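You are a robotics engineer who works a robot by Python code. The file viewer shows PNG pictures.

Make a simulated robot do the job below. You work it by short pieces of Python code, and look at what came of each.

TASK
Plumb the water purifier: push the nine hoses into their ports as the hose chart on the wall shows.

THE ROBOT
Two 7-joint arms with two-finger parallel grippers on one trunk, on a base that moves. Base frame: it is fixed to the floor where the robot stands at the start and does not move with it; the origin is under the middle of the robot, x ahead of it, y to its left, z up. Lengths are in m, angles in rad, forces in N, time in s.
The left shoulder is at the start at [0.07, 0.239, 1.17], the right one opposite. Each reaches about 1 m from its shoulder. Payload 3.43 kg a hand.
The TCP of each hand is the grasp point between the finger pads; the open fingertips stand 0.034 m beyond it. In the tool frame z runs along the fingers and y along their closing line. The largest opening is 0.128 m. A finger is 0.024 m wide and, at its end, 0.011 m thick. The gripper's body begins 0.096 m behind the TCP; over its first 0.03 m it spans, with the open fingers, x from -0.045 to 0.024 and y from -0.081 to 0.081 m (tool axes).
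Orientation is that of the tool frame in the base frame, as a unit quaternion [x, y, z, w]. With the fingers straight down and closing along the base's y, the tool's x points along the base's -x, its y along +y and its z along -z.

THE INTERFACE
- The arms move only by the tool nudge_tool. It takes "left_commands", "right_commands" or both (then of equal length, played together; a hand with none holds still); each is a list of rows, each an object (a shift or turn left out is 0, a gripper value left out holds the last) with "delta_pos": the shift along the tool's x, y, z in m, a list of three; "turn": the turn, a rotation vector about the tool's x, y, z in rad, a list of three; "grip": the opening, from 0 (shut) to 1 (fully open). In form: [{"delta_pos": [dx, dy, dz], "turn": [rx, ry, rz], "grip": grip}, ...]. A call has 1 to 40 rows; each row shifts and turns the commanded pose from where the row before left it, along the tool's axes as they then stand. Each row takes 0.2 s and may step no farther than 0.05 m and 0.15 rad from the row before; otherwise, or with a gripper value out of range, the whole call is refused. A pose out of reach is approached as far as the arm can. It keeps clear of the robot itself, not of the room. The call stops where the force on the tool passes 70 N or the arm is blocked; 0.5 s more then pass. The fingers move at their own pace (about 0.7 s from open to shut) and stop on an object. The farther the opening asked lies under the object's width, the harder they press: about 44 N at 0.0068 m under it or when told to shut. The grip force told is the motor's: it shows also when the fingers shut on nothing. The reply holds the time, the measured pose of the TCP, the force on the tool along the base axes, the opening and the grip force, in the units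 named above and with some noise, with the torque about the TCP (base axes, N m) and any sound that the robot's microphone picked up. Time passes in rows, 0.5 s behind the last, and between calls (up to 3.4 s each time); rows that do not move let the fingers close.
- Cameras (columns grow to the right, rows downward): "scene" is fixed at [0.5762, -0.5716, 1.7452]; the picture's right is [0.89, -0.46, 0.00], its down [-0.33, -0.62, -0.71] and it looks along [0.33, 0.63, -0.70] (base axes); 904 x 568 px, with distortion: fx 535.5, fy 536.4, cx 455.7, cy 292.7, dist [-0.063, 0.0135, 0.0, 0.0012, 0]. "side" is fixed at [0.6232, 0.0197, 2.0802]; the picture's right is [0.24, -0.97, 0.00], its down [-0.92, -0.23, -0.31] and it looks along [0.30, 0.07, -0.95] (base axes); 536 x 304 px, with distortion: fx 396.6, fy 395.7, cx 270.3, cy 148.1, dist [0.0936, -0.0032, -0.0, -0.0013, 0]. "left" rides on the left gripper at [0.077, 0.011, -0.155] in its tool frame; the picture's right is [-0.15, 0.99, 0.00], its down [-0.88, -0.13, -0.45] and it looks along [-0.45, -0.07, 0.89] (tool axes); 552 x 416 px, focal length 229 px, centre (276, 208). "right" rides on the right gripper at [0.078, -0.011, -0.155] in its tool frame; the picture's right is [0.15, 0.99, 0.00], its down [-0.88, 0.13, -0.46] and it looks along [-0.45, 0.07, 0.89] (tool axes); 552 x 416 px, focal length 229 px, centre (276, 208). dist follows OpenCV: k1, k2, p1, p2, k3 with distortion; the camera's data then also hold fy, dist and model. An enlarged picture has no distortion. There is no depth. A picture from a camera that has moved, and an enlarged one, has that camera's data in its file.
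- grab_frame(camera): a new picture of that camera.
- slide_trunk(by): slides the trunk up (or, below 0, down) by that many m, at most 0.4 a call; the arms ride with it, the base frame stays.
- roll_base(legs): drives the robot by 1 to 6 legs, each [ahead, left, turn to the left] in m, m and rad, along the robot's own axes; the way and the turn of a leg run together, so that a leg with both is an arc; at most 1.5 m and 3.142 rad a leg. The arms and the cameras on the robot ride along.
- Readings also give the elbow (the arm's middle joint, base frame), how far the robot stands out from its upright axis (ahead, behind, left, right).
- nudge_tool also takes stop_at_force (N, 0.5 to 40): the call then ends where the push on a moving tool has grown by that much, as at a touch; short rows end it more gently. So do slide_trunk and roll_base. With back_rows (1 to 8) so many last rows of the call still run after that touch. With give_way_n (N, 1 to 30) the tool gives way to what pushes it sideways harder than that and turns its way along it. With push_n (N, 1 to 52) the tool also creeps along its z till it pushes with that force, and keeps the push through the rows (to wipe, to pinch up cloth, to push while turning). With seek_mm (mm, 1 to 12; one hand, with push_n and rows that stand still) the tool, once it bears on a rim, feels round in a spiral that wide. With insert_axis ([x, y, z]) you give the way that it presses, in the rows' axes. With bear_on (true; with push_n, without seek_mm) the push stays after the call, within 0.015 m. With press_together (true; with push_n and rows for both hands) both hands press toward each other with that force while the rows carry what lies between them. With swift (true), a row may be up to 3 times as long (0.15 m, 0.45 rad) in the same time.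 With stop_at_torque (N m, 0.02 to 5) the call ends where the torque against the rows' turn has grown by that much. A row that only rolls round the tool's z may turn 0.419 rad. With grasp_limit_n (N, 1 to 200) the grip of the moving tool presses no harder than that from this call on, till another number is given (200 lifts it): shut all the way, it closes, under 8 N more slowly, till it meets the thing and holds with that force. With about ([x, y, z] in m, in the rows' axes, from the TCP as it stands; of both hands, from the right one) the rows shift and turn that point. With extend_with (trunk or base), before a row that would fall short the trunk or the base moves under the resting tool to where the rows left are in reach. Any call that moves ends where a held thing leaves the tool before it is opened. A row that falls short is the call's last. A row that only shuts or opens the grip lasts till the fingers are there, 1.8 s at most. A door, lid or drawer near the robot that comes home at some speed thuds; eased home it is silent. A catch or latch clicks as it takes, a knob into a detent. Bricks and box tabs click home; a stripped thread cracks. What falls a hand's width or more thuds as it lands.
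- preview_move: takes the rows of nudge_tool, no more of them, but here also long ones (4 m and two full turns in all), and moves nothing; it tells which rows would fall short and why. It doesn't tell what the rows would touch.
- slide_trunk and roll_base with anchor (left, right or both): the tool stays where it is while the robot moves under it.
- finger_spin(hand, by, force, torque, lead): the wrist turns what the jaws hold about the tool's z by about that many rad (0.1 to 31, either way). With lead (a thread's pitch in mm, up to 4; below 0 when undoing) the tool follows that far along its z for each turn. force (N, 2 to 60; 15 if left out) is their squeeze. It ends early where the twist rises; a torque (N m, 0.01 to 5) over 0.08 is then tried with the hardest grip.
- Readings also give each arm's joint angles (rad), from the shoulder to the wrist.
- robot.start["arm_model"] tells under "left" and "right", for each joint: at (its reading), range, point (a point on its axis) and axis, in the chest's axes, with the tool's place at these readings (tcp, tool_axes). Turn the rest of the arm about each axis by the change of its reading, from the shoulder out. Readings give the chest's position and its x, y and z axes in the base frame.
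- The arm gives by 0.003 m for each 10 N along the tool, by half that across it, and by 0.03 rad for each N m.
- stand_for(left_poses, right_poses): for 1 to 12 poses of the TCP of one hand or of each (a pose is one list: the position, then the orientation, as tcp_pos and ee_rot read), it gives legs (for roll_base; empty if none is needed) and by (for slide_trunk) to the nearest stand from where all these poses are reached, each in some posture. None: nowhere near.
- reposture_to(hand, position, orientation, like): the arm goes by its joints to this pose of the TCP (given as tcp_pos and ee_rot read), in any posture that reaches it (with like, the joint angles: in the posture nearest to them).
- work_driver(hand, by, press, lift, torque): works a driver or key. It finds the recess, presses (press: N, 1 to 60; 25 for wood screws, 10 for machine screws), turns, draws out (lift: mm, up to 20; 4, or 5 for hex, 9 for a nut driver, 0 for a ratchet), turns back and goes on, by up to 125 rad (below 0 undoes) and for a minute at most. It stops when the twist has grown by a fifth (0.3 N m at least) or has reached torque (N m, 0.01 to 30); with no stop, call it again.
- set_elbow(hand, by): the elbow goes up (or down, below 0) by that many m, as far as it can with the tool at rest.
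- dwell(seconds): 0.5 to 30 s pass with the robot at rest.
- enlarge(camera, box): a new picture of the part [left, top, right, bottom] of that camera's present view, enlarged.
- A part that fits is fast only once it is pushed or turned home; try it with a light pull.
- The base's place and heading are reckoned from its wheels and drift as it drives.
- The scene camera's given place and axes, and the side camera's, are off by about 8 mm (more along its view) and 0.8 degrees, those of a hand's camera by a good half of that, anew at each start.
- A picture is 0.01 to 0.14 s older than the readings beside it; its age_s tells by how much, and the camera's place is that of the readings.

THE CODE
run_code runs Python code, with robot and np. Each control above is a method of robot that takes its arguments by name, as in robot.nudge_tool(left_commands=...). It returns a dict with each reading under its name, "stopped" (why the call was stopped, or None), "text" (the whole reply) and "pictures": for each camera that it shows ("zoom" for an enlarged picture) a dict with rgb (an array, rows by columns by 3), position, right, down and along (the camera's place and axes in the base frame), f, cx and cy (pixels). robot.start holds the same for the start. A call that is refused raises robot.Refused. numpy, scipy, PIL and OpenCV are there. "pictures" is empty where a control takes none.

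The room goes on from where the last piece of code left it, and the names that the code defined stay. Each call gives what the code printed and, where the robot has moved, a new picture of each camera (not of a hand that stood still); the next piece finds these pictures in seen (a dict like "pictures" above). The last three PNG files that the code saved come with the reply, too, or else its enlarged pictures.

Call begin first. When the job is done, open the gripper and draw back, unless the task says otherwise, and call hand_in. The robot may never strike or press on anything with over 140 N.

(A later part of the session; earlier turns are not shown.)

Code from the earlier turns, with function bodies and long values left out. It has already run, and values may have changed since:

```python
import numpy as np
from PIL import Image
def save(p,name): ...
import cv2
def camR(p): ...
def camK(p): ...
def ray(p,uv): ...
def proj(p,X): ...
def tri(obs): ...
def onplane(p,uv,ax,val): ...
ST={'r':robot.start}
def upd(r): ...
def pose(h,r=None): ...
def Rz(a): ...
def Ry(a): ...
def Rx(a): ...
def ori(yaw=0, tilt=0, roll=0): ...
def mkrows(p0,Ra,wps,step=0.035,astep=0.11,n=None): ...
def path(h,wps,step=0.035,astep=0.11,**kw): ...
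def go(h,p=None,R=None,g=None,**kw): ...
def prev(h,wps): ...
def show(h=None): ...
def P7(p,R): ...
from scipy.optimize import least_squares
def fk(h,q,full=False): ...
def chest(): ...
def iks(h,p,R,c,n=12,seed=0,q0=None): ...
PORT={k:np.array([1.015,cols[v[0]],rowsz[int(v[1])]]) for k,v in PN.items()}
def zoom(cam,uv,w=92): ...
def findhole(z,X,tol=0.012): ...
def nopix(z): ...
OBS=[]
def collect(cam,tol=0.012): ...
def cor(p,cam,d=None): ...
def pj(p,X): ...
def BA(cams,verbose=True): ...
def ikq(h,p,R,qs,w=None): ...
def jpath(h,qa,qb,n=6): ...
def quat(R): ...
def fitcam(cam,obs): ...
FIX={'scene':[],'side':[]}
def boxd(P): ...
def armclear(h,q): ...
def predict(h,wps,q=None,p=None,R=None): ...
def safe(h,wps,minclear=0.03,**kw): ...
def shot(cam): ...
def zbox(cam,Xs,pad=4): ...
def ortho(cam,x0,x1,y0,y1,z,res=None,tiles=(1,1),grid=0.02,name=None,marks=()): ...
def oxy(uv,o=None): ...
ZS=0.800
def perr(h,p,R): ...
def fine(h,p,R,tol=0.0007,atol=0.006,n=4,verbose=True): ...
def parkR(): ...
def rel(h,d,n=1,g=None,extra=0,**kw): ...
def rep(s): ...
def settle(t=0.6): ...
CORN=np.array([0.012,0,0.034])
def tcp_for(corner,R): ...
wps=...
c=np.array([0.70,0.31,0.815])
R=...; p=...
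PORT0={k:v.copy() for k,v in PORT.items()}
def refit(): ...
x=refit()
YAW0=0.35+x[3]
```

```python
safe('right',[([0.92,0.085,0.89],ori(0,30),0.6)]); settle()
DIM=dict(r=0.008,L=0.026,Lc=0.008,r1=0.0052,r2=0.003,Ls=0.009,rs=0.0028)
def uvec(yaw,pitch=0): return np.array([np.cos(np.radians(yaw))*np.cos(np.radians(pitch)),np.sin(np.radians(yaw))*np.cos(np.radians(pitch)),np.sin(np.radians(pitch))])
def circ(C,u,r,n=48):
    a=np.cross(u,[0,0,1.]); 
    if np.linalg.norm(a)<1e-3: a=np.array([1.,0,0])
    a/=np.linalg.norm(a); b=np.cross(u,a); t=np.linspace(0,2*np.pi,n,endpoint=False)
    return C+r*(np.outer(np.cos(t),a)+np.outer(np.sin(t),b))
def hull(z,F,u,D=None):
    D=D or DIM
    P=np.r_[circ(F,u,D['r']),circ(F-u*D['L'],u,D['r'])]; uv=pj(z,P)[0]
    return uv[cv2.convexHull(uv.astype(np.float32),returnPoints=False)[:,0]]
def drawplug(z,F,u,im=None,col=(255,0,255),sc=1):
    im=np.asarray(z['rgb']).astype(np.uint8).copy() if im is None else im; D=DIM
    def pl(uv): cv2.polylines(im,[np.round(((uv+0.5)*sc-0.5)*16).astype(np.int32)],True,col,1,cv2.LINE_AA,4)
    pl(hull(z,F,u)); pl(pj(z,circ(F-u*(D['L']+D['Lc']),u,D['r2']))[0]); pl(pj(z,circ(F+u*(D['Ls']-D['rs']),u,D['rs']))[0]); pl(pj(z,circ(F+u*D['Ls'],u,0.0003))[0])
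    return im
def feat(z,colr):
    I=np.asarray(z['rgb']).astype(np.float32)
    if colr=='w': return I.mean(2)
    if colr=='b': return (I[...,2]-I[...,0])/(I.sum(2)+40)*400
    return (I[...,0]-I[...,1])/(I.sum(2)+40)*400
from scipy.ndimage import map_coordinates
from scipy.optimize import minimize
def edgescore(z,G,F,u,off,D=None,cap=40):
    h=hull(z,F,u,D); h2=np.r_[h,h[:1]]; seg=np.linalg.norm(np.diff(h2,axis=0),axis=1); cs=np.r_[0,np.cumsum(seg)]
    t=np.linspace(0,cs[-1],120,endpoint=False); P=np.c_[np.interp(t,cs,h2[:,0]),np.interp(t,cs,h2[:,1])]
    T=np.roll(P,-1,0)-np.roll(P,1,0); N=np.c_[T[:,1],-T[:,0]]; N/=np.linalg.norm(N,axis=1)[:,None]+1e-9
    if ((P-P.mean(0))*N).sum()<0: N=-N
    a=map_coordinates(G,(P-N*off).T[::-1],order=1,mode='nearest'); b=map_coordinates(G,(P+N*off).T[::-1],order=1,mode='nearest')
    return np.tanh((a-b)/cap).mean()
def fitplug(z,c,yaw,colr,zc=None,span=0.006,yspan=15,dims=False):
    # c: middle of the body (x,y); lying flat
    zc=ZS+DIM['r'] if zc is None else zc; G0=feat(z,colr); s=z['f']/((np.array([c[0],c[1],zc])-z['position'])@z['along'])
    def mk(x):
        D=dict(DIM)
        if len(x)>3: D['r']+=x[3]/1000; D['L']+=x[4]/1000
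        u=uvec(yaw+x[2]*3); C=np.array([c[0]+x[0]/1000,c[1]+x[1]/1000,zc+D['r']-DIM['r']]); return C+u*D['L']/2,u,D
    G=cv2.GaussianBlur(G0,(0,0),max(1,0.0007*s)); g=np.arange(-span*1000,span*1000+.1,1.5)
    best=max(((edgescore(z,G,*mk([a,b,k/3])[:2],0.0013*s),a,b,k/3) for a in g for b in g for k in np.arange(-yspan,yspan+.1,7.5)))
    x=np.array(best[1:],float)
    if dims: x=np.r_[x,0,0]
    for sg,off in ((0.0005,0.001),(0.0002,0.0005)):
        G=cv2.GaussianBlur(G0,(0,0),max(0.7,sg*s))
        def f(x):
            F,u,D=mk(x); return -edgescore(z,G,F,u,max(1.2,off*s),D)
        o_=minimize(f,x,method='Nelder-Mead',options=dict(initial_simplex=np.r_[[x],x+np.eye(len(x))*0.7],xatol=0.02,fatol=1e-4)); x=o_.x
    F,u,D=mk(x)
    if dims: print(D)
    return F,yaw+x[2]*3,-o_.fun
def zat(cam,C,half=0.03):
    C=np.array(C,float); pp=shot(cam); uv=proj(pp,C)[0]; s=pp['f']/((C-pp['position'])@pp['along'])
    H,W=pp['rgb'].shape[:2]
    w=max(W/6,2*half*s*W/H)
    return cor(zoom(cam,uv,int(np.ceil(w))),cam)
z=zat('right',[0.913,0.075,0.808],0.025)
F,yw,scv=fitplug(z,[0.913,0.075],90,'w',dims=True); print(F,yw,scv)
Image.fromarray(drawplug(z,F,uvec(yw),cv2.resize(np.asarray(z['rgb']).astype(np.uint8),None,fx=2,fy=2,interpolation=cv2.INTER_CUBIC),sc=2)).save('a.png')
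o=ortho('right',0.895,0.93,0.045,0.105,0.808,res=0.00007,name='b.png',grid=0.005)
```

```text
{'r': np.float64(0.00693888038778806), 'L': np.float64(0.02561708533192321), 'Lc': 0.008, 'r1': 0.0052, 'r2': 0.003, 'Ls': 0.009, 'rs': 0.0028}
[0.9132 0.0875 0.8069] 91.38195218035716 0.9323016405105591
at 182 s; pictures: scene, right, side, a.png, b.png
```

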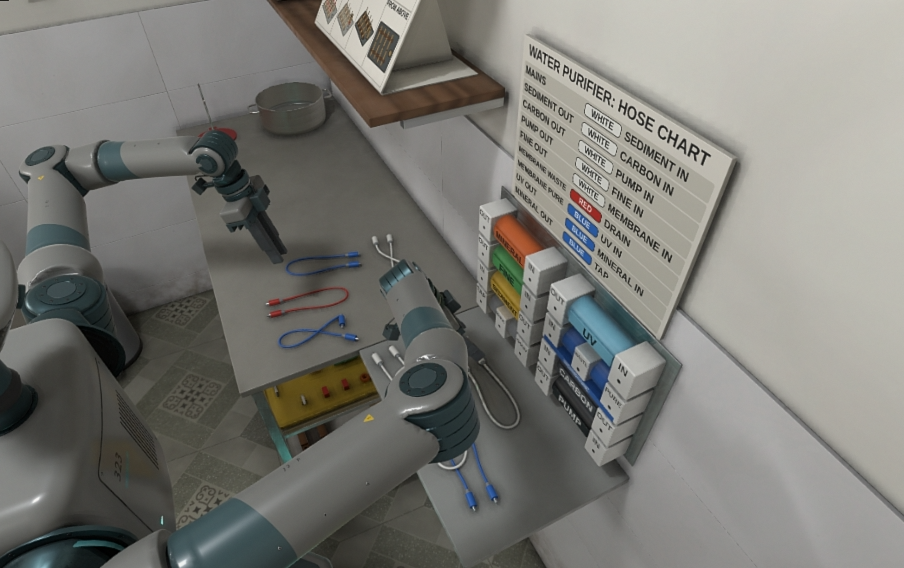

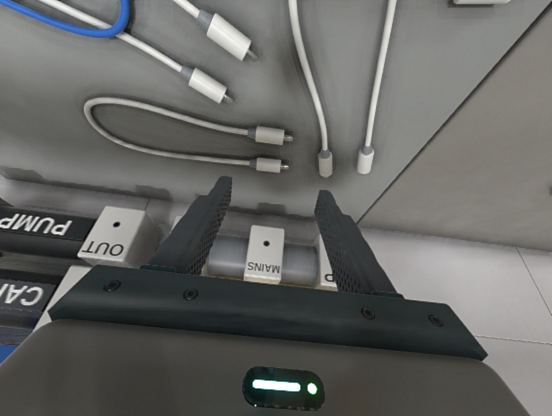

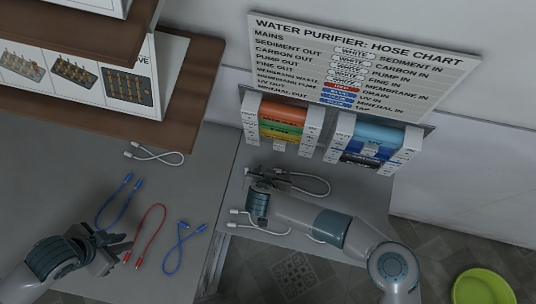

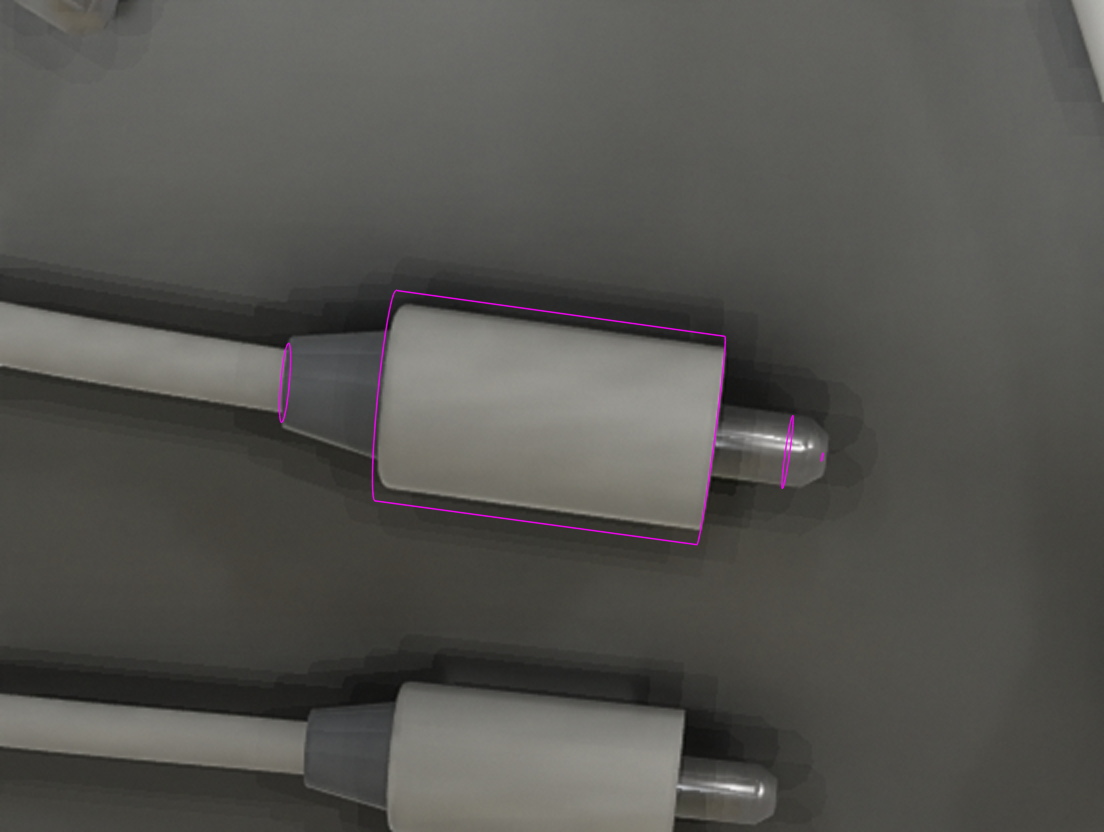

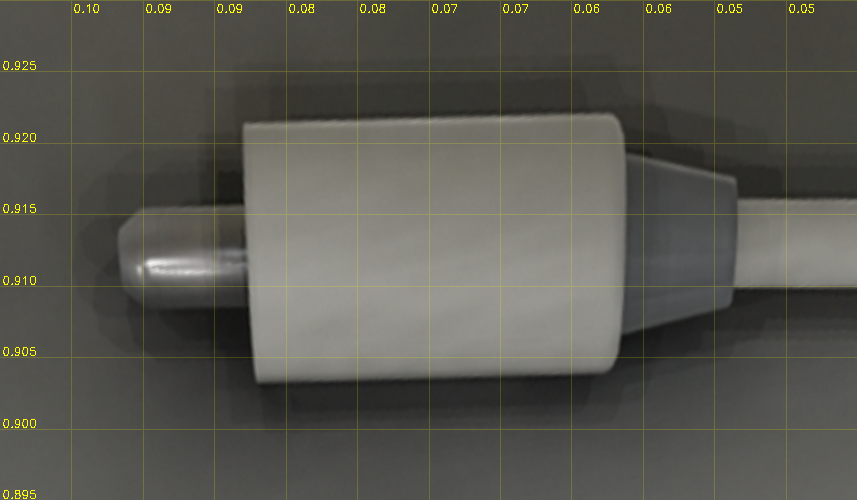

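```python
DIM=dict(r=0.007,L=0.026,Lc=0.008,r1=0.005,r2=0.0035,Ls=0.009,rs=0.00275)
def totool(h,z):
    p,R=pose(h); q=dict(z); q['position']=R.T@(z['position']-p)
    for k in ('right','down','along'): q[k]=R.T@z[k]
    return q
pt=totool('right',shot('right'))
print(pt['position'],[onplane(pt,uv,0,0.024) for uv in [(50,317),(487,355),(97,265),(465,305)]])
TILT=45; BACK=0.0205
def grasp_pose(F,yaw,zs=ZS,tilt=None,back=None,lift=0.001):
    R=ori(yaw,tilt or TILT); u=uvec(yaw)
    corner=np.array([F[0],F[1],zs+lift])-u*(back or BACK)
    return corner-R@CORN,R
def overlay(z,F,u,name,sc=1.5):
    im=cv2.resize(np.asarray(z['rgb']).astype(np.uint8),None,fx=sc,fy=sc,interpolation=cv2.INTER_CUBIC)
    Image.fromarray(drawplug(z,F,u,im,sc=sc)).save(name)
def hover(h,F,yaw,colr,zs=ZS,up=0.03,g=0.21,via=[],name='a.png',span=0.0045,**kw):
    p,R=grasp_pose(F,yaw,zs,**kw)
    safe(h,list(via)+[(p+[0,0,up],R,g)],minclear=0.02); settle()
    c=np.array(F)-uvec(yaw)*0.013; c[2]=zs+0.007
    z=zat(h,c,0.025); F2,y2,s=fitplug(z,c,yaw,colr,zc=zs+0.007,span=span,yspan=7.5)
    print('plug',F2,round(y2,1),'score',round(s,2),'shift mm',((F2-F)*1000).round(1))
    overlay(z,F2,uvec(y2),name)
    return F2,y2
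p,R=grasp_pose(F,yw)
F2,y2=hover('right',F,yw,'w',via=[([0.89,0.06,0.93],ori(40,35),0.21),(p+[-0.01,0,0.08],R)]); show('right')
```

```text
[ 0.0842 -0.0099 -0.1577] [array([ 0.024 , -0.0602, -0.118 ]), array([ 0.024 ,  0.0628, -0.1166]), array([ 0.024 , -0.0617, -0.0983]), array([ 0.024 ,  0.0706, -0.0977])]
NOT MOVED: right hand would fall short: row 4, 5, 6 (row 4: joint 7 at its end (1 is at the shoulder); short by 0.003 m and 0.122 rad; another posture of the arm reaches the last pose; with extend_with the robot looks for a place from which the rows are in reach)
Traceback (most recent call last):
  File "code37", line 25, in <module>
    F2,y2=hover('right',F,yw,'w',via=[([0.89,0.06,0.93],ori(40,35),0.21),(p+[-0.01,0,0.08],R)]); show('right')
          ~~~~~^^^^^^^^^^^^^^^^^^^^^^^^^^^^^^^^^^^^^^^^^^^^^^^^^^^^^^^^^^^^^^^^^^^^^^^^^^^^^^^^
  File "code37", line 18, in hover
    safe(h,list(via)+[(p+[0,0,up],R,g)],minclear=0.02); settle()
    ~~~~^^^^^^^^^^^^^^^^^^^^^^^^^^^^^^^^^^^^^^^^^^^^^^
  File "code20", line 29, in safe
    print('NOT MOVED:',t); raise RuntimeError('reach')
                           ^^^^^^^^^^^^^^^^^^^^^^^^^^^
RuntimeError: reach
at 182 s; pictures: scene, side
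```

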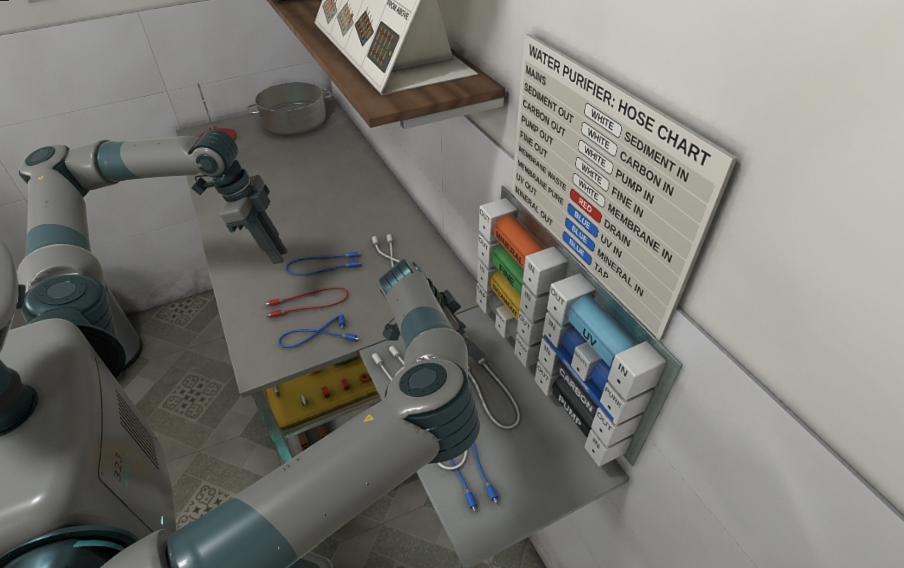

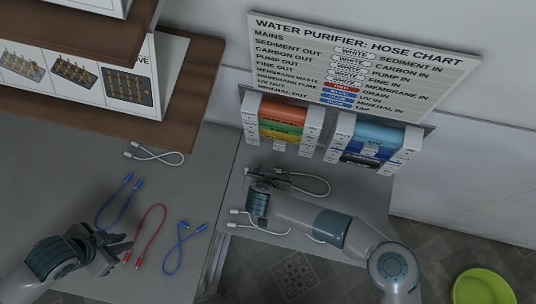

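```python
safe('right',[([0.86,0.0,1.0],ori(0,30),0.21),([0.86,-0.35,1.03],ori(0,35)),([0.80,-0.55,1.05],ori(0,40))]); show('right')
def fkw(h,q):
    c,Rc=chest(); P,RR=fk(h,q); return Rc@P+c,Rc@RR
def jgo(h,q):
    p,R=fkw(h,q); r=upd(robot.reposture_to(hand=h,position=[float(x) for x in p],orientation=quat(R),like=[float(x) for x in q])); show(h); return r
q0=np.array(ST['r']['right_joint angles'])
qa=q0.copy(); qa[5]=0.15
qb=qa.copy(); qb[4]+=np.pi; qb[6]+=np.pi; qb[5]=-0.15
qc=qb.copy(); qc[5]=-q0[5]
for a,b in ((q0,qa),(qa,qb),(qb,qc)): jpath('right',a,b,4); print()
```

```text
right p [ 0.7995 -0.5521  1.0527] z [ 0.6397 -0.0014 -0.7686] y [0.0038 1.     0.0014] F [0.4, -0.7, 0.7] w 0.0272 gf 0.0 elb [0.3642, -0.7388, 1.1946] q [2.0, 1.457, -1.845, 2.136, -1.909, 1.141, -2.379]
tcp [ 0.795 -0.553  1.054] elb [ 0.363 -0.738  1.195] z [ 0.64 -0.   -0.76]
tcp [ 0.83  -0.501  1.099] elb [ 0.363 -0.738  1.195] z [ 0.79  0.22 -0.57]
tcp [ 0.844 -0.454  1.159] elb [ 0.363 -0.738  1.195] z [ 0.85  0.42 -0.32]
tcp [ 0.837 -0.417  1.227] elb [ 0.363 -0.738  1.195] z [ 0.82  0.57 -0.03]

tcp [ 0.837 -0.417  1.227] elb [ 0.363 -0.738  1.195] z [ 0.82  0.57 -0.03]
tcp [ 0.823 -0.4    1.249] elb [ 0.363 -0.738  1.195] z [0.76 0.65 0.06]
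tcp [ 0.834 -0.415  1.258] elb [ 0.363 -0.738  1.195] z [0.8  0.58 0.1 ]
tcp [ 0.837 -0.417  1.227] elb [ 0.363 -0.738  1.195] z [ 0.82  0.57 -0.03]

tcp [ 0.837 -0.417  1.227] elb [ 0.363 -0.738  1.195] z [ 0.82  0.57 -0.03]
tcp [ 0.844 -0.454  1.159] elb [ 0.363 -0.738  1.195] z [ 0.85  0.42 -0.32]
tcp [ 0.83  -0.501  1.099] elb [ 0.363 -0.738  1.195] z [ 0.79  0.22 -0.57]
tcp [ 0.795 -0.553  1.054] elb [ 0.363 -0.738  1.195] z [ 0.64 -0.   -0.76]
at 187 s; pictures: scene, right, side
```

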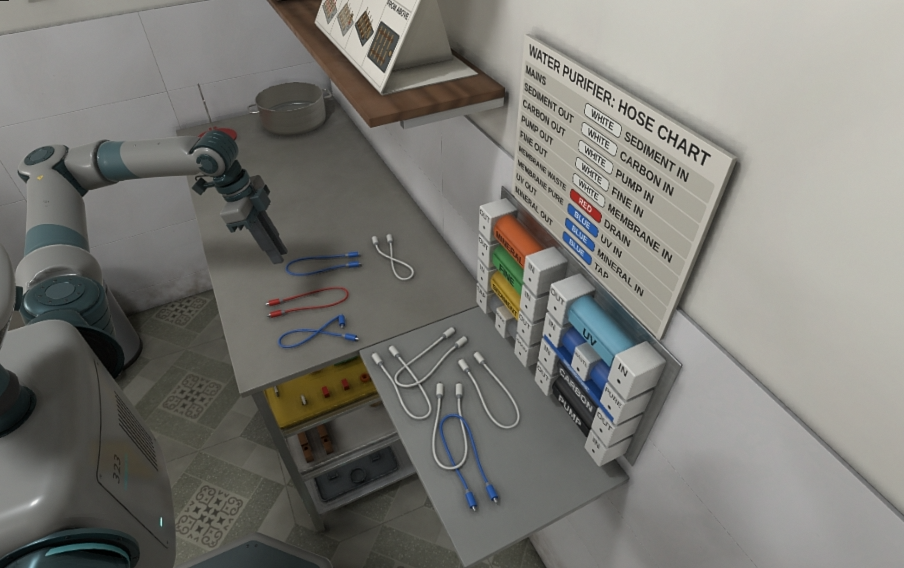

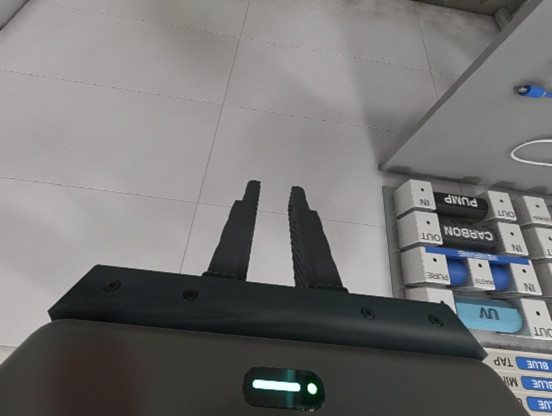

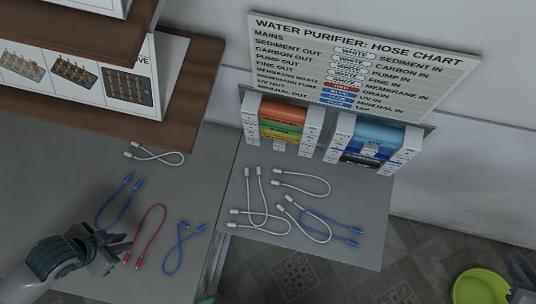

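```python
jgo('right',qa); jgo('right',qb); jgo('right',qc)
p,R=grasp_pose(F,yw)
safe('right',[([0.85,-0.3,1.0],ori(20,40),0.21)])
F2,y2=hover('right',F,yw,'w',via=[([0.87,0.0,0.95],ori(70,42),0.21),(p+[-0.015,0,0.08],R)]); show('right')
```

```text
right p [ 0.8369 -0.4186  1.2265] z [ 0.8168  0.5759 -0.0326] y [-0.5413  0.7848  0.3018] F [0.0, -0.4, 0.8] w 0.0272 gf 0.0 elb [0.3616, -0.7365, 1.1874] q [1.864, 1.47, -1.689, 2.142, -1.834, 0.171, -2.457]
right p [ 0.8371 -0.4174  1.2269] z [ 0.8199  0.5718 -0.0289] y [-0.5382  0.7869  0.3018] F [-0.5, -0.3, 0.2] w 0.0272 gf 0.1 elb [0.3601, -0.7355, 1.1924] q [1.878, 1.471, -1.719, 2.147, 1.23, -0.159, 0.757]
right p [ 0.7958 -0.5523  1.0566] z [ 0.6426  0.0017 -0.7662] y [0.0043 1.     0.0058] F [-0.1, 0.3, -0.2] w 0.0272 gf 0.1 elb [0.3615, -0.7376, 1.1927] q [1.862, 1.47, -1.691, 2.145, 1.229, -1.161, 0.759]
clearance now (np.float64(0.03), 'purifier', 'wrist') predicted (np.float64(0.027), 'purifier', 'wrist')
plug [0.9126 0.0855 0.807 ] 91.9 score 0.61 shift mm [-0.6 -2.   0.1]
right p [0.9146 0.0514 0.8624] z [-0.0126  0.707  -0.7071] y [-0.9997 -0.0225 -0.0047] F [0.6, -0.2, 0.4] w 0.0272 gf 0.1 elb [0.7041, -0.3776, 1.0784] q [1.347, 0.218, -1.567, 1.187, 1.955, -0.845, -0.869]
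at 205 s; pictures: scene, right, side, a.png
```

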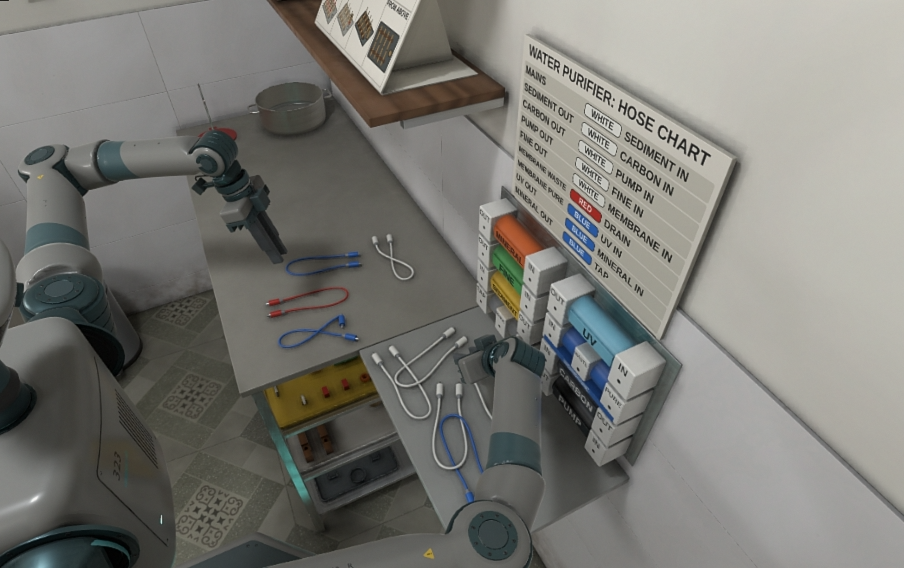

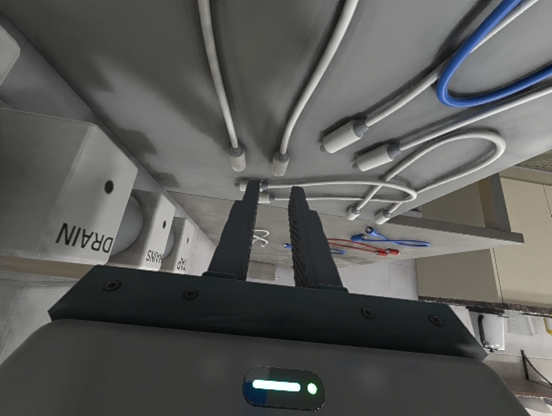

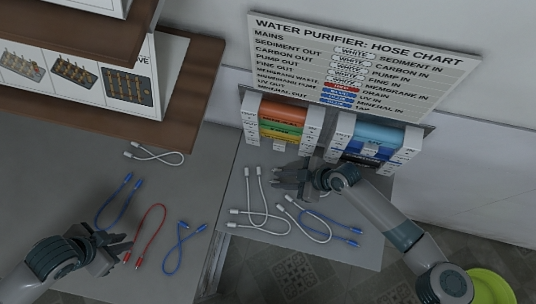

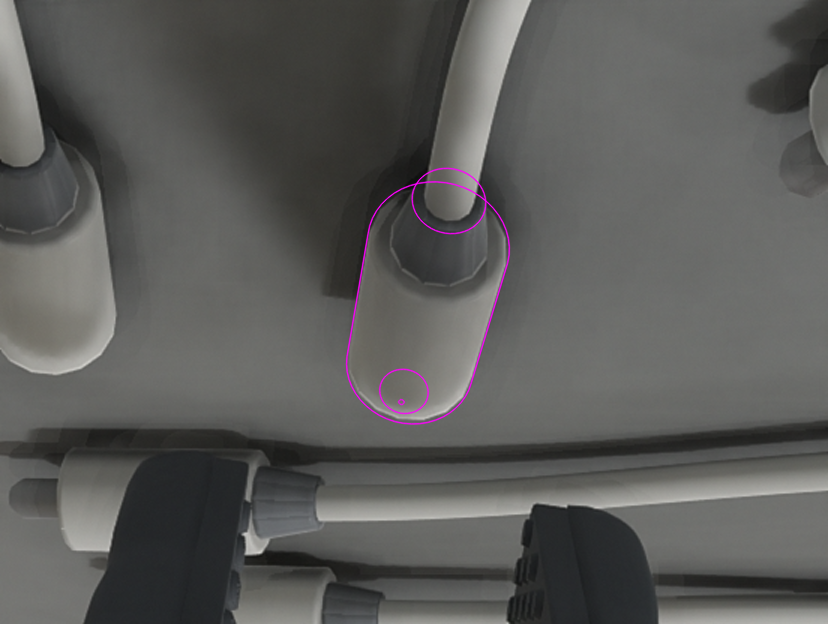

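```python
def blend(F,F2,yaw,w=0.3):
    u=uvec(yaw); d=F2-F; return F2-u*(d@u)*(1-w)
def grasp(h,F,yaw,zs=ZS,lift=0.03,force=200,**kw):
    p,R=grasp_pose(F,yaw,zs,**kw)
    go(h,p+[0,0,0.005],R,step=0.012); settle()
    e,a=perr(h,p+[0,0,0.005],R)
    if np.linalg.norm(e[:2])>0.0012: rel(h,[e[0],e[1],0]); settle()
    r=rel(h,[0,0,-0.010],n=12,stop_at_force=2.5); settle()
    pp,RR=pose(h); print('corner',pp+RR@CORN,'err mm',((p-pp)*1000).round(1),'F',ST['r'][h+'_wrist_force'])
    if r['stopped']: rel(h,[0,0,0.001])
    rel(h,[0,0,0],g=0,extra=2,grasp_limit_n=force)
    print('w',ST['r'][h+'_width'],'gf',ST['r'][h+'_grip_force'],'F',ST['r'][h+'_wrist_force'])
    if lift: rel(h,[0,0,lift],n=max(2,int(lift/0.012))); settle()
    print('w',ST['r'][h+'_width'])
# nominal plug pose in the tool frame
def nominal(tilt=None,back=None):
    R=ori(0,tilt or TILT); return CORN+R.T@np.array([back or BACK,0,0.006]),R.T@np.array([1.,0,0])
def inhand(h,name='a.png',Ft=None,ut=None):
    if Ft is None: Ft,ut=nominal()
    p,R=pose(h); z=zat(h,p+R@(Ft-ut*0.013),0.02); overlay(z,p+R@Ft,R@ut,name,sc=2); return z
grasp('right',blend(F,F2,yw),(yw+y2)/2)
z=inhand('right')
```

```text
STOPPED: stopped in row 12 (right hand): the force on the tool changed by as much as was asked; the commanded pose now lies on the row's line, as far along as the tool got
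corner [0.9122 0.067  0.8   ] err mm [ 0.9 -0.7  1. ] F [-0.8, 0.0, 0.4]
w 0.0119 gf 43.9 F [-0.3, -0.3, -0.1]
w 0.0119
at 214 s; pictures: scene, right, side, a.png
```

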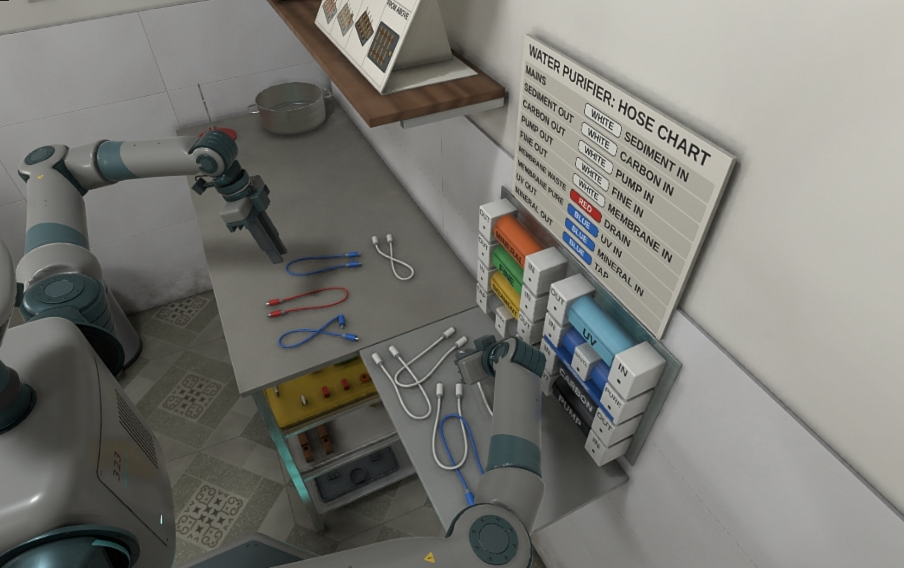

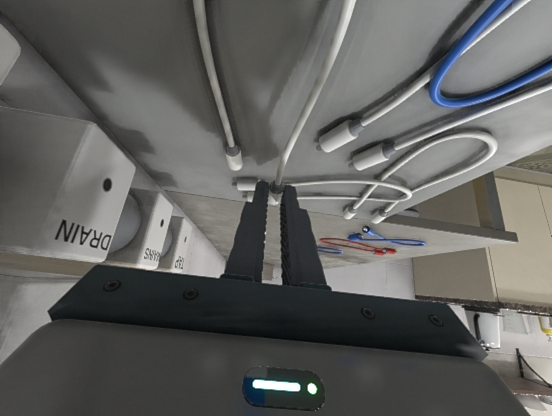

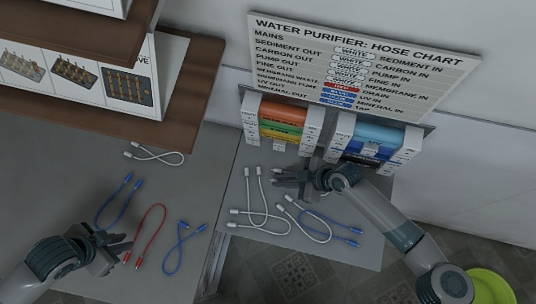

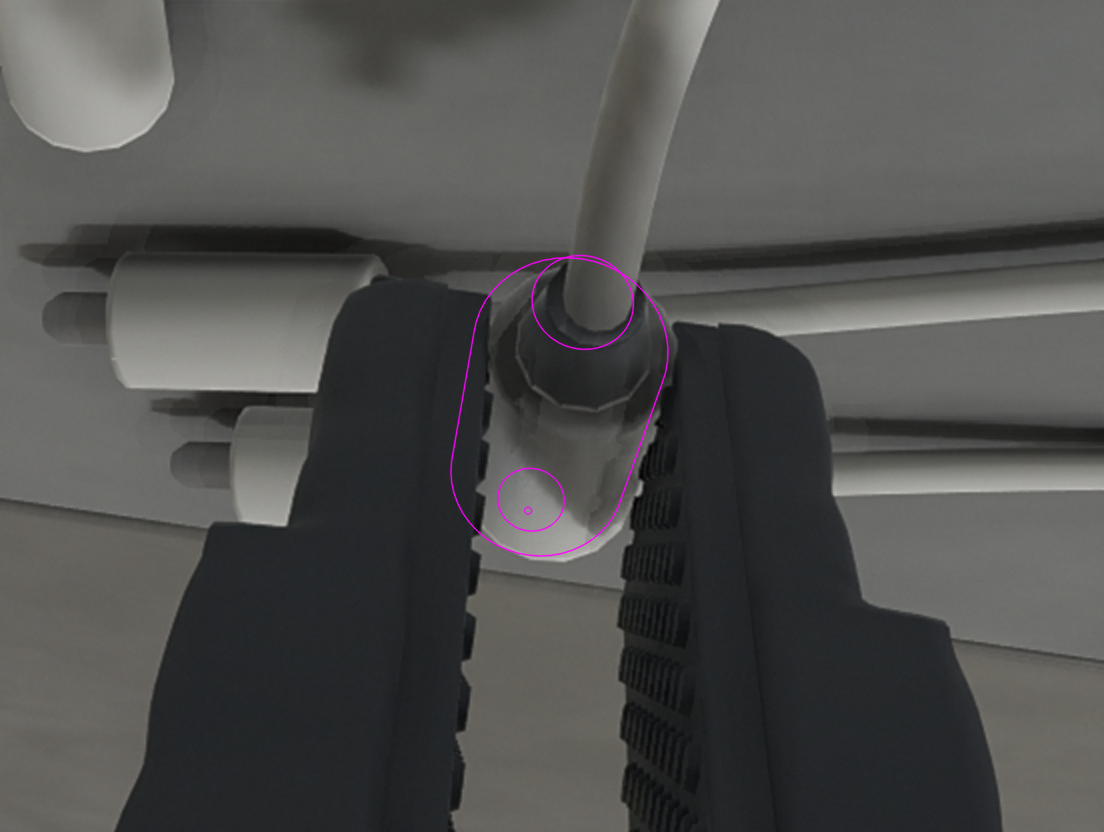

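```python
safe('right',[([0.89,0.0,0.90],ori(80,45)),([0.86,-0.2,0.93],ori(40,45)),([0.80,-0.42,0.94],ori(0,45))],step=0.02,minclear=0.02); settle(); show('right')
o=ortho('side',0.70,1.02,-0.32,0.24,0.807,name='a.png',grid=0.04,tiles=(1,2))
```

```text
right p [ 0.8001 -0.4207  0.942 ] z [ 0.7061  0.0011 -0.7081] y [0.0011 1.     0.0026] F [0.4, -0.1, 0.0] w 0.0119 gf 42.8 elb [0.4565, -0.7088, 1.1444] q [1.405, 1.243, -1.592, 2.351, 0.654, -1.187, 1.306]
at 222 s; pictures: scene, right, side, a.png
```

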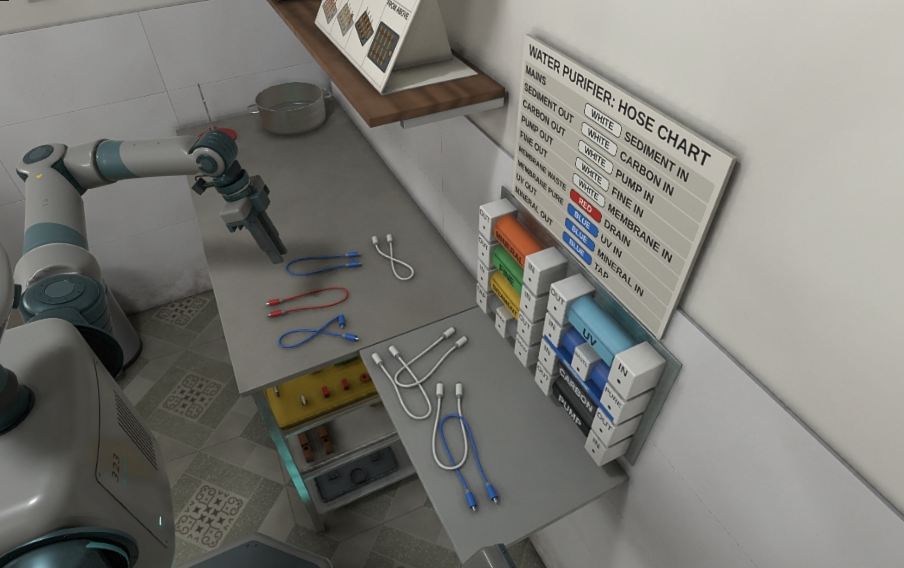

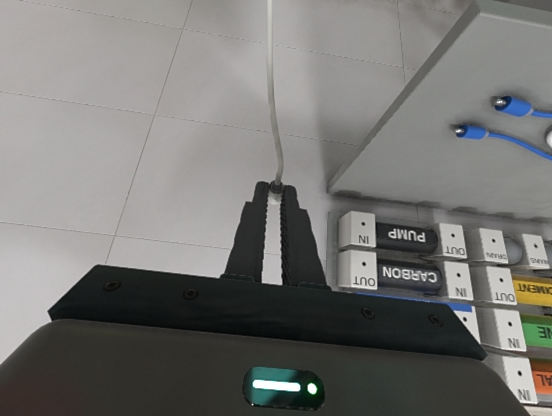

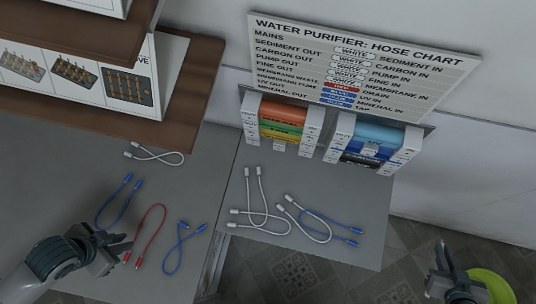

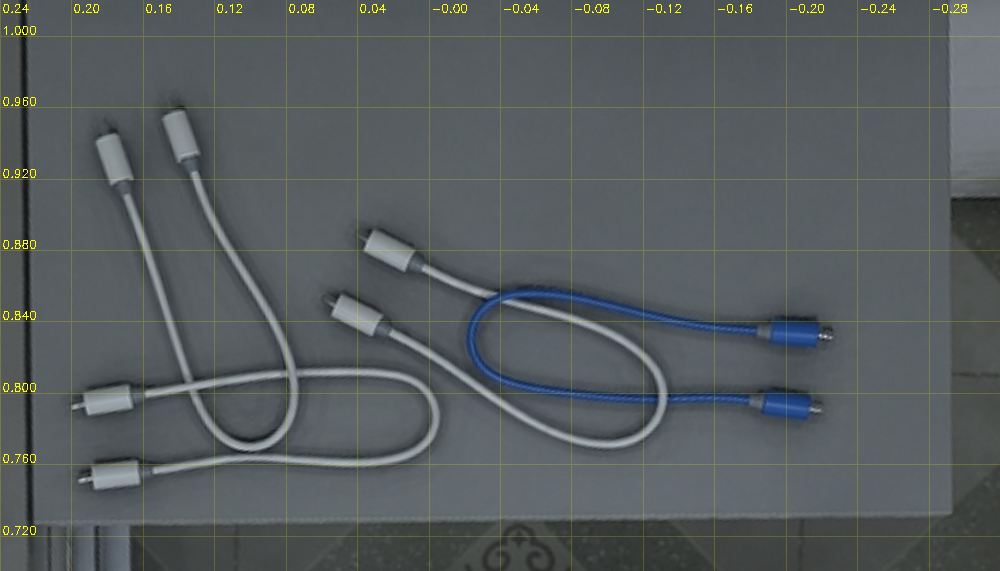

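```python
safe('right',[([0.84,-0.42,1.10],ori(0,45)),([0.88,-0.42,1.28],ori(0,45))],step=0.025); settle(1.5)
p,R=pose('right')
save(zbox('scene',[p+[-0.1,0.15,-0.2],p+[0.1,-0.1,-0.5],p+[-0.1,-0.1,-0.5],p+[0.1,0.15,0]]),'a.png'); show('right')
```

```text
right p [ 0.8788 -0.4169  1.2773] z [ 0.7093  0.     -0.7049] y [0. 1. 0.] F [0.6, 0.2, -0.1] w 0.0119 gf 44.7 elb [0.5247, -0.654, 1.2845] q [1.976, 0.984, -1.337, 1.874, 1.344, -1.546, 0.867]
at 232 s; pictures: scene, right, side, a.png
```

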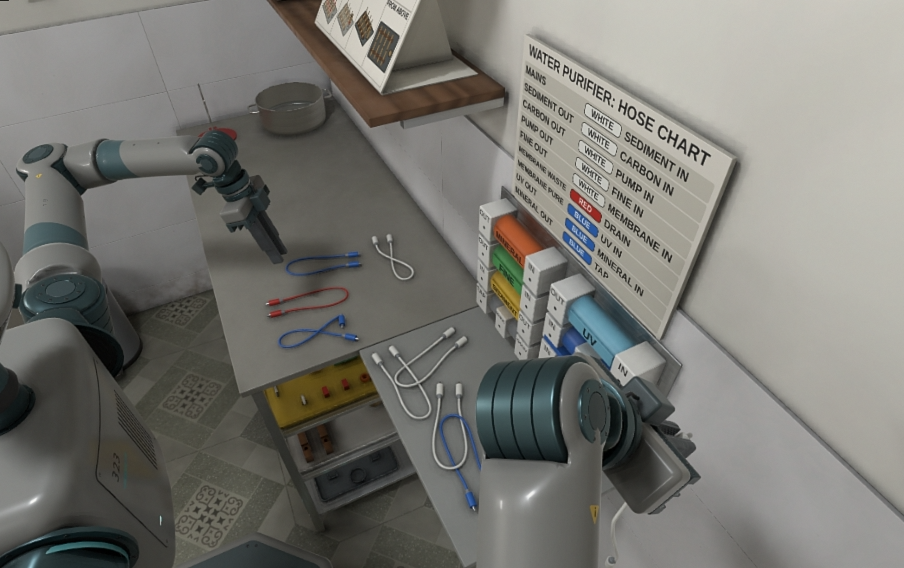

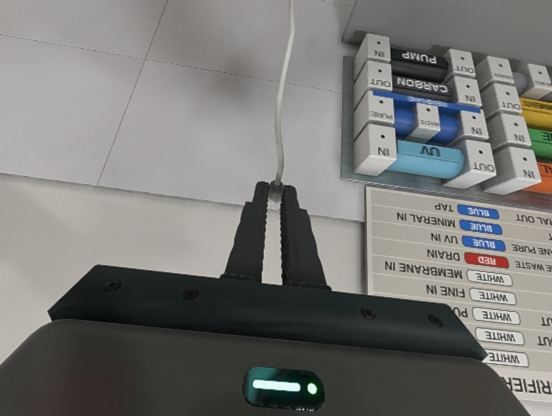

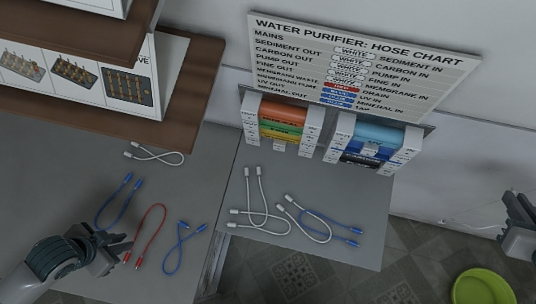

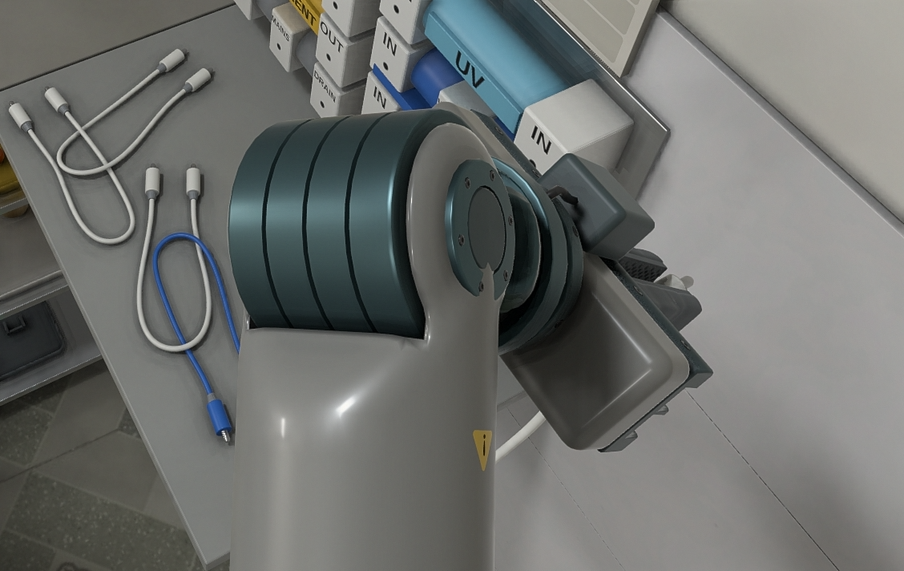

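```python
safe('right',[([0.92,-0.08,1.28],ori(0,45))],step=0.015); settle(3)
p,R=pose('right')
ims=[]
for i in range(6):
    z=zbox('side',[p+[-0.1,0.12,-0.45],p+[0.08,-0.12,-0.45],p+[-0.1,-0.12,-0.45],p+[0.08,0.12,-0.45]]); ims.append(np.asarray(z['rgb'])); settle(0.5)
Image.fromarray(np.vstack([np.hstack(ims[:3]),np.hstack(ims[3:])]).astype(np.uint8)).save('a.png'); show('right')
```

```text
right p [ 0.9198 -0.0817  1.28  ] z [ 0.7074 -0.0045 -0.7068] y [ 0.0034  1.     -0.0029] F [-0.3, 0.7, -0.4] w 0.0119 gf 44.1 elb [0.6679, -0.3977, 1.3547] q [2.009, 0.274, -1.422, 1.595, 1.234, -1.627, 1.288]
at 248 s; pictures: scene, right, side, a.png
```

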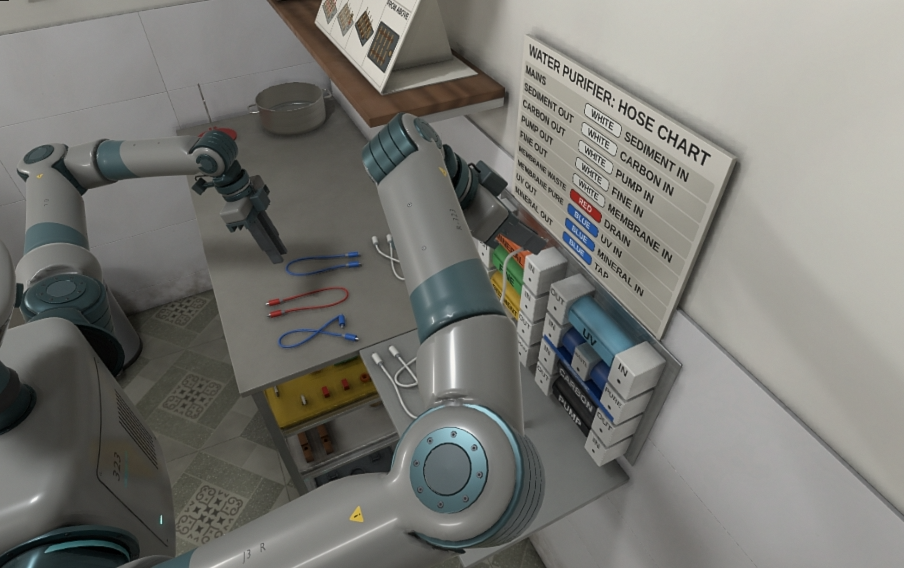

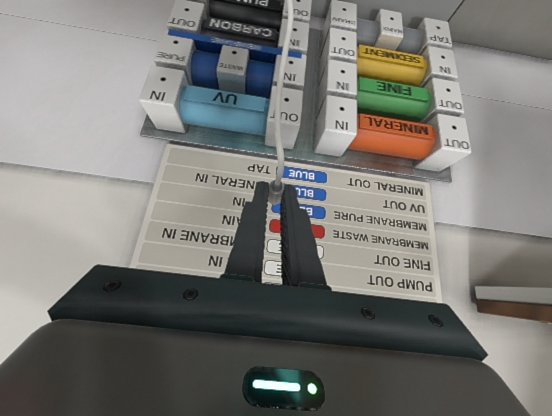

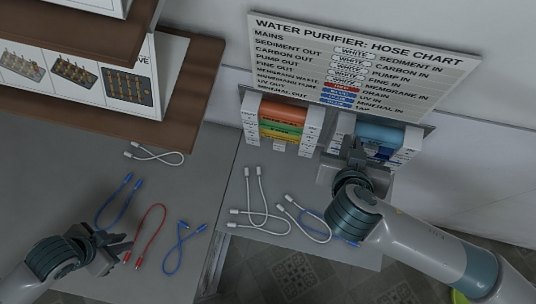

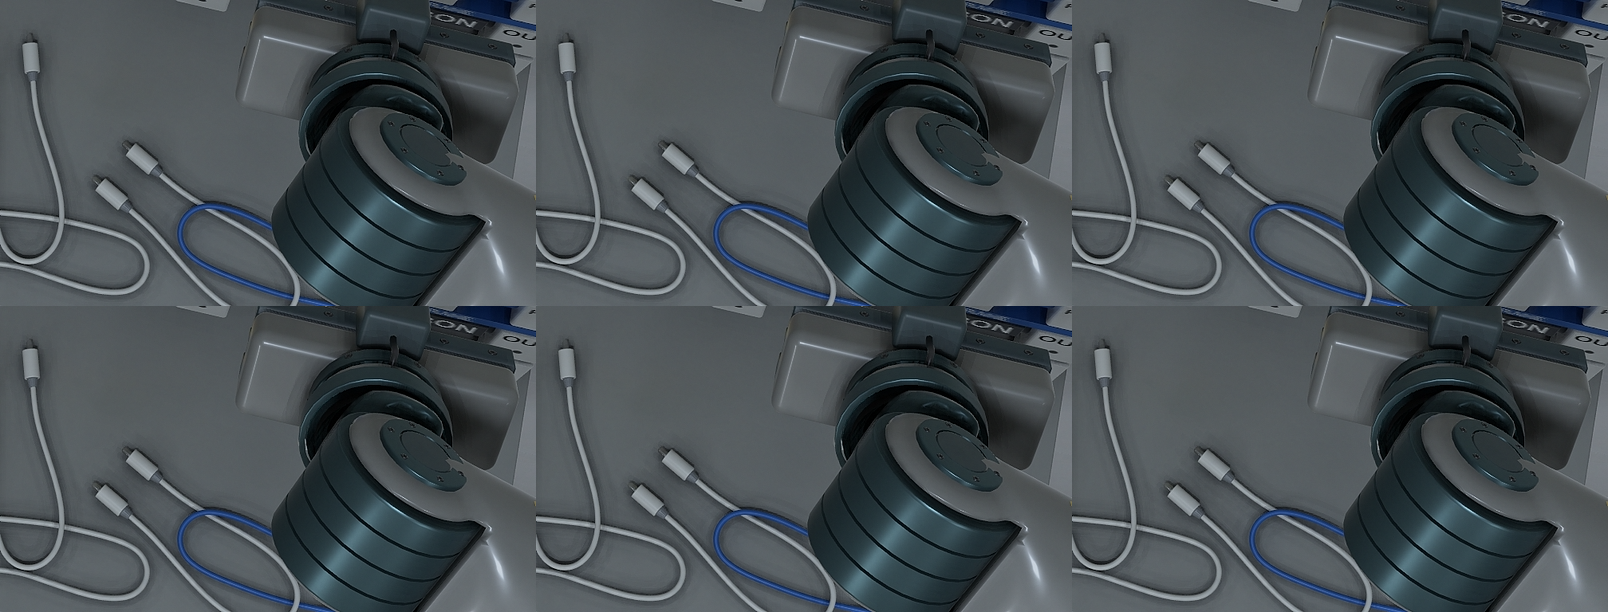

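```python
safe('left',[([0.74,0.33,1.02],ori(-60,45),1.0),([0.83,0.27,1.05],ori(-75,60))]); settle(); show('left')
def up(z,name,sc=1.5):
    im=np.asarray(z['rgb']).astype(np.uint8)
    if z['down'][2]>0: im=im[::-1,::-1]
    Image.fromarray(cv2.resize(im,None,fx=sc,fy=sc,interpolation=cv2.INTER_CUBIC)).save(name)
up(zbox('left',[[0.75,-0.08,0.78],[1.02,-0.08,0.78],[0.9,-0.08,1.15]]),'a.png')
```

```text
left p [0.8317 0.2676 1.0484] z [ 0.226  -0.8377 -0.4972] y [ 0.9654  0.2607 -0.0004] F [1.4, -0.3, 0.0] w 0.128 gf 0.1 elb [0.4508, 0.5615, 1.1374] q [1.257, 1.239, -1.178, 1.649, 2.375, -1.079, -1.117]
at 252 s; pictures: scene, left, side, a.png
```

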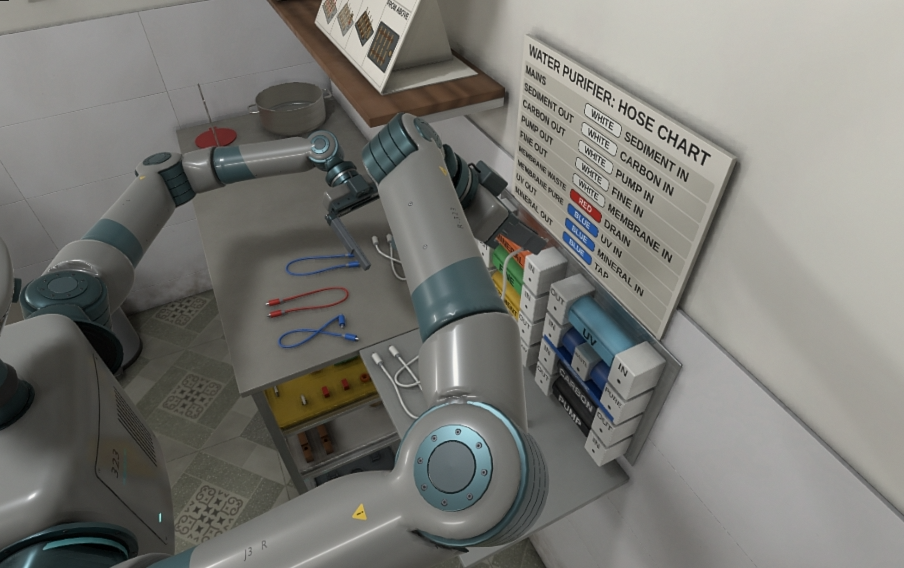

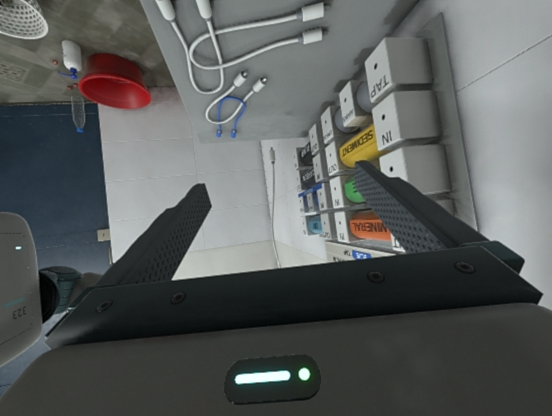

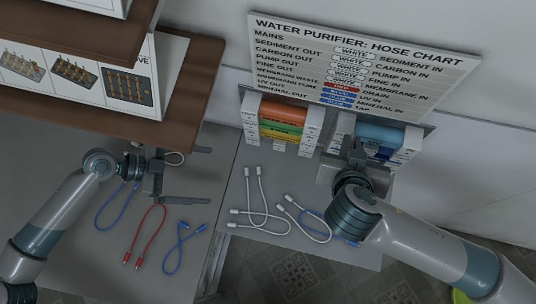

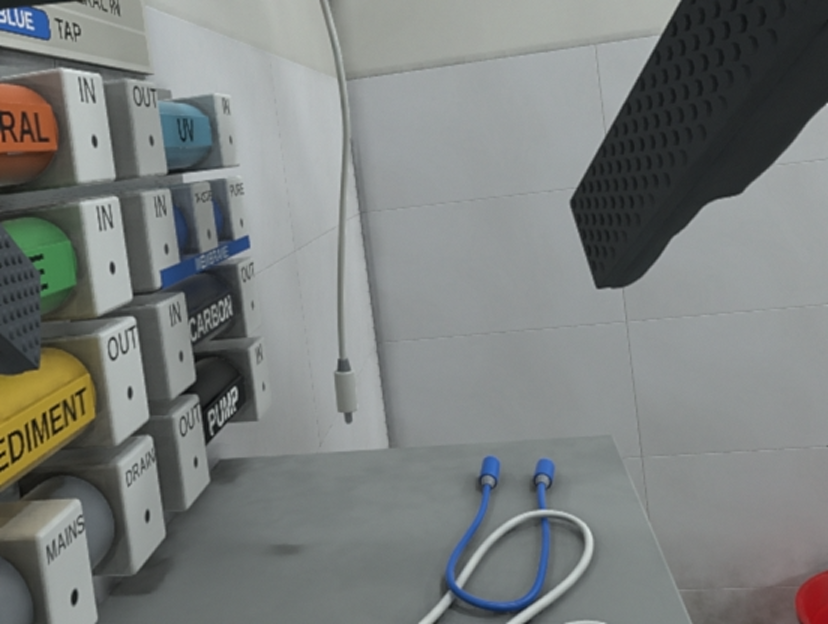

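```python
def strip(zs_,name,flip=True):
    ims=[np.asarray(z['rgb']).astype(np.uint8) for z in zs_]
    ims=[im[::-1,::-1] if (flip and z['down'][2]>0) else im for im,z in zip(ims,zs_)]
    if len(ims)==4: Image.fromarray(np.vstack([np.hstack(ims[:2]),np.hstack(ims[2:])])).save(name)
    else: Image.fromarray(np.hstack(ims)).save(name)
VB=[[0.75,-0.08,0.78],[1.02,-0.08,0.78],[0.9,-0.08,1.1],[0.9,0.05,0.8]]
zz=[]
for p in ([0.945,-0.02,1.23],[0.93,-0.05,1.18],[0.89,-0.12,1.11],[0.87,-0.19,1.02]):
    safe('right',[(p,ori(0,45))],step=0.01); settle(); zz.append(zbox('left',VB))
strip(zz,'a.png')
```

```text
at 268 s; pictures: scene, right, side, a.png
```

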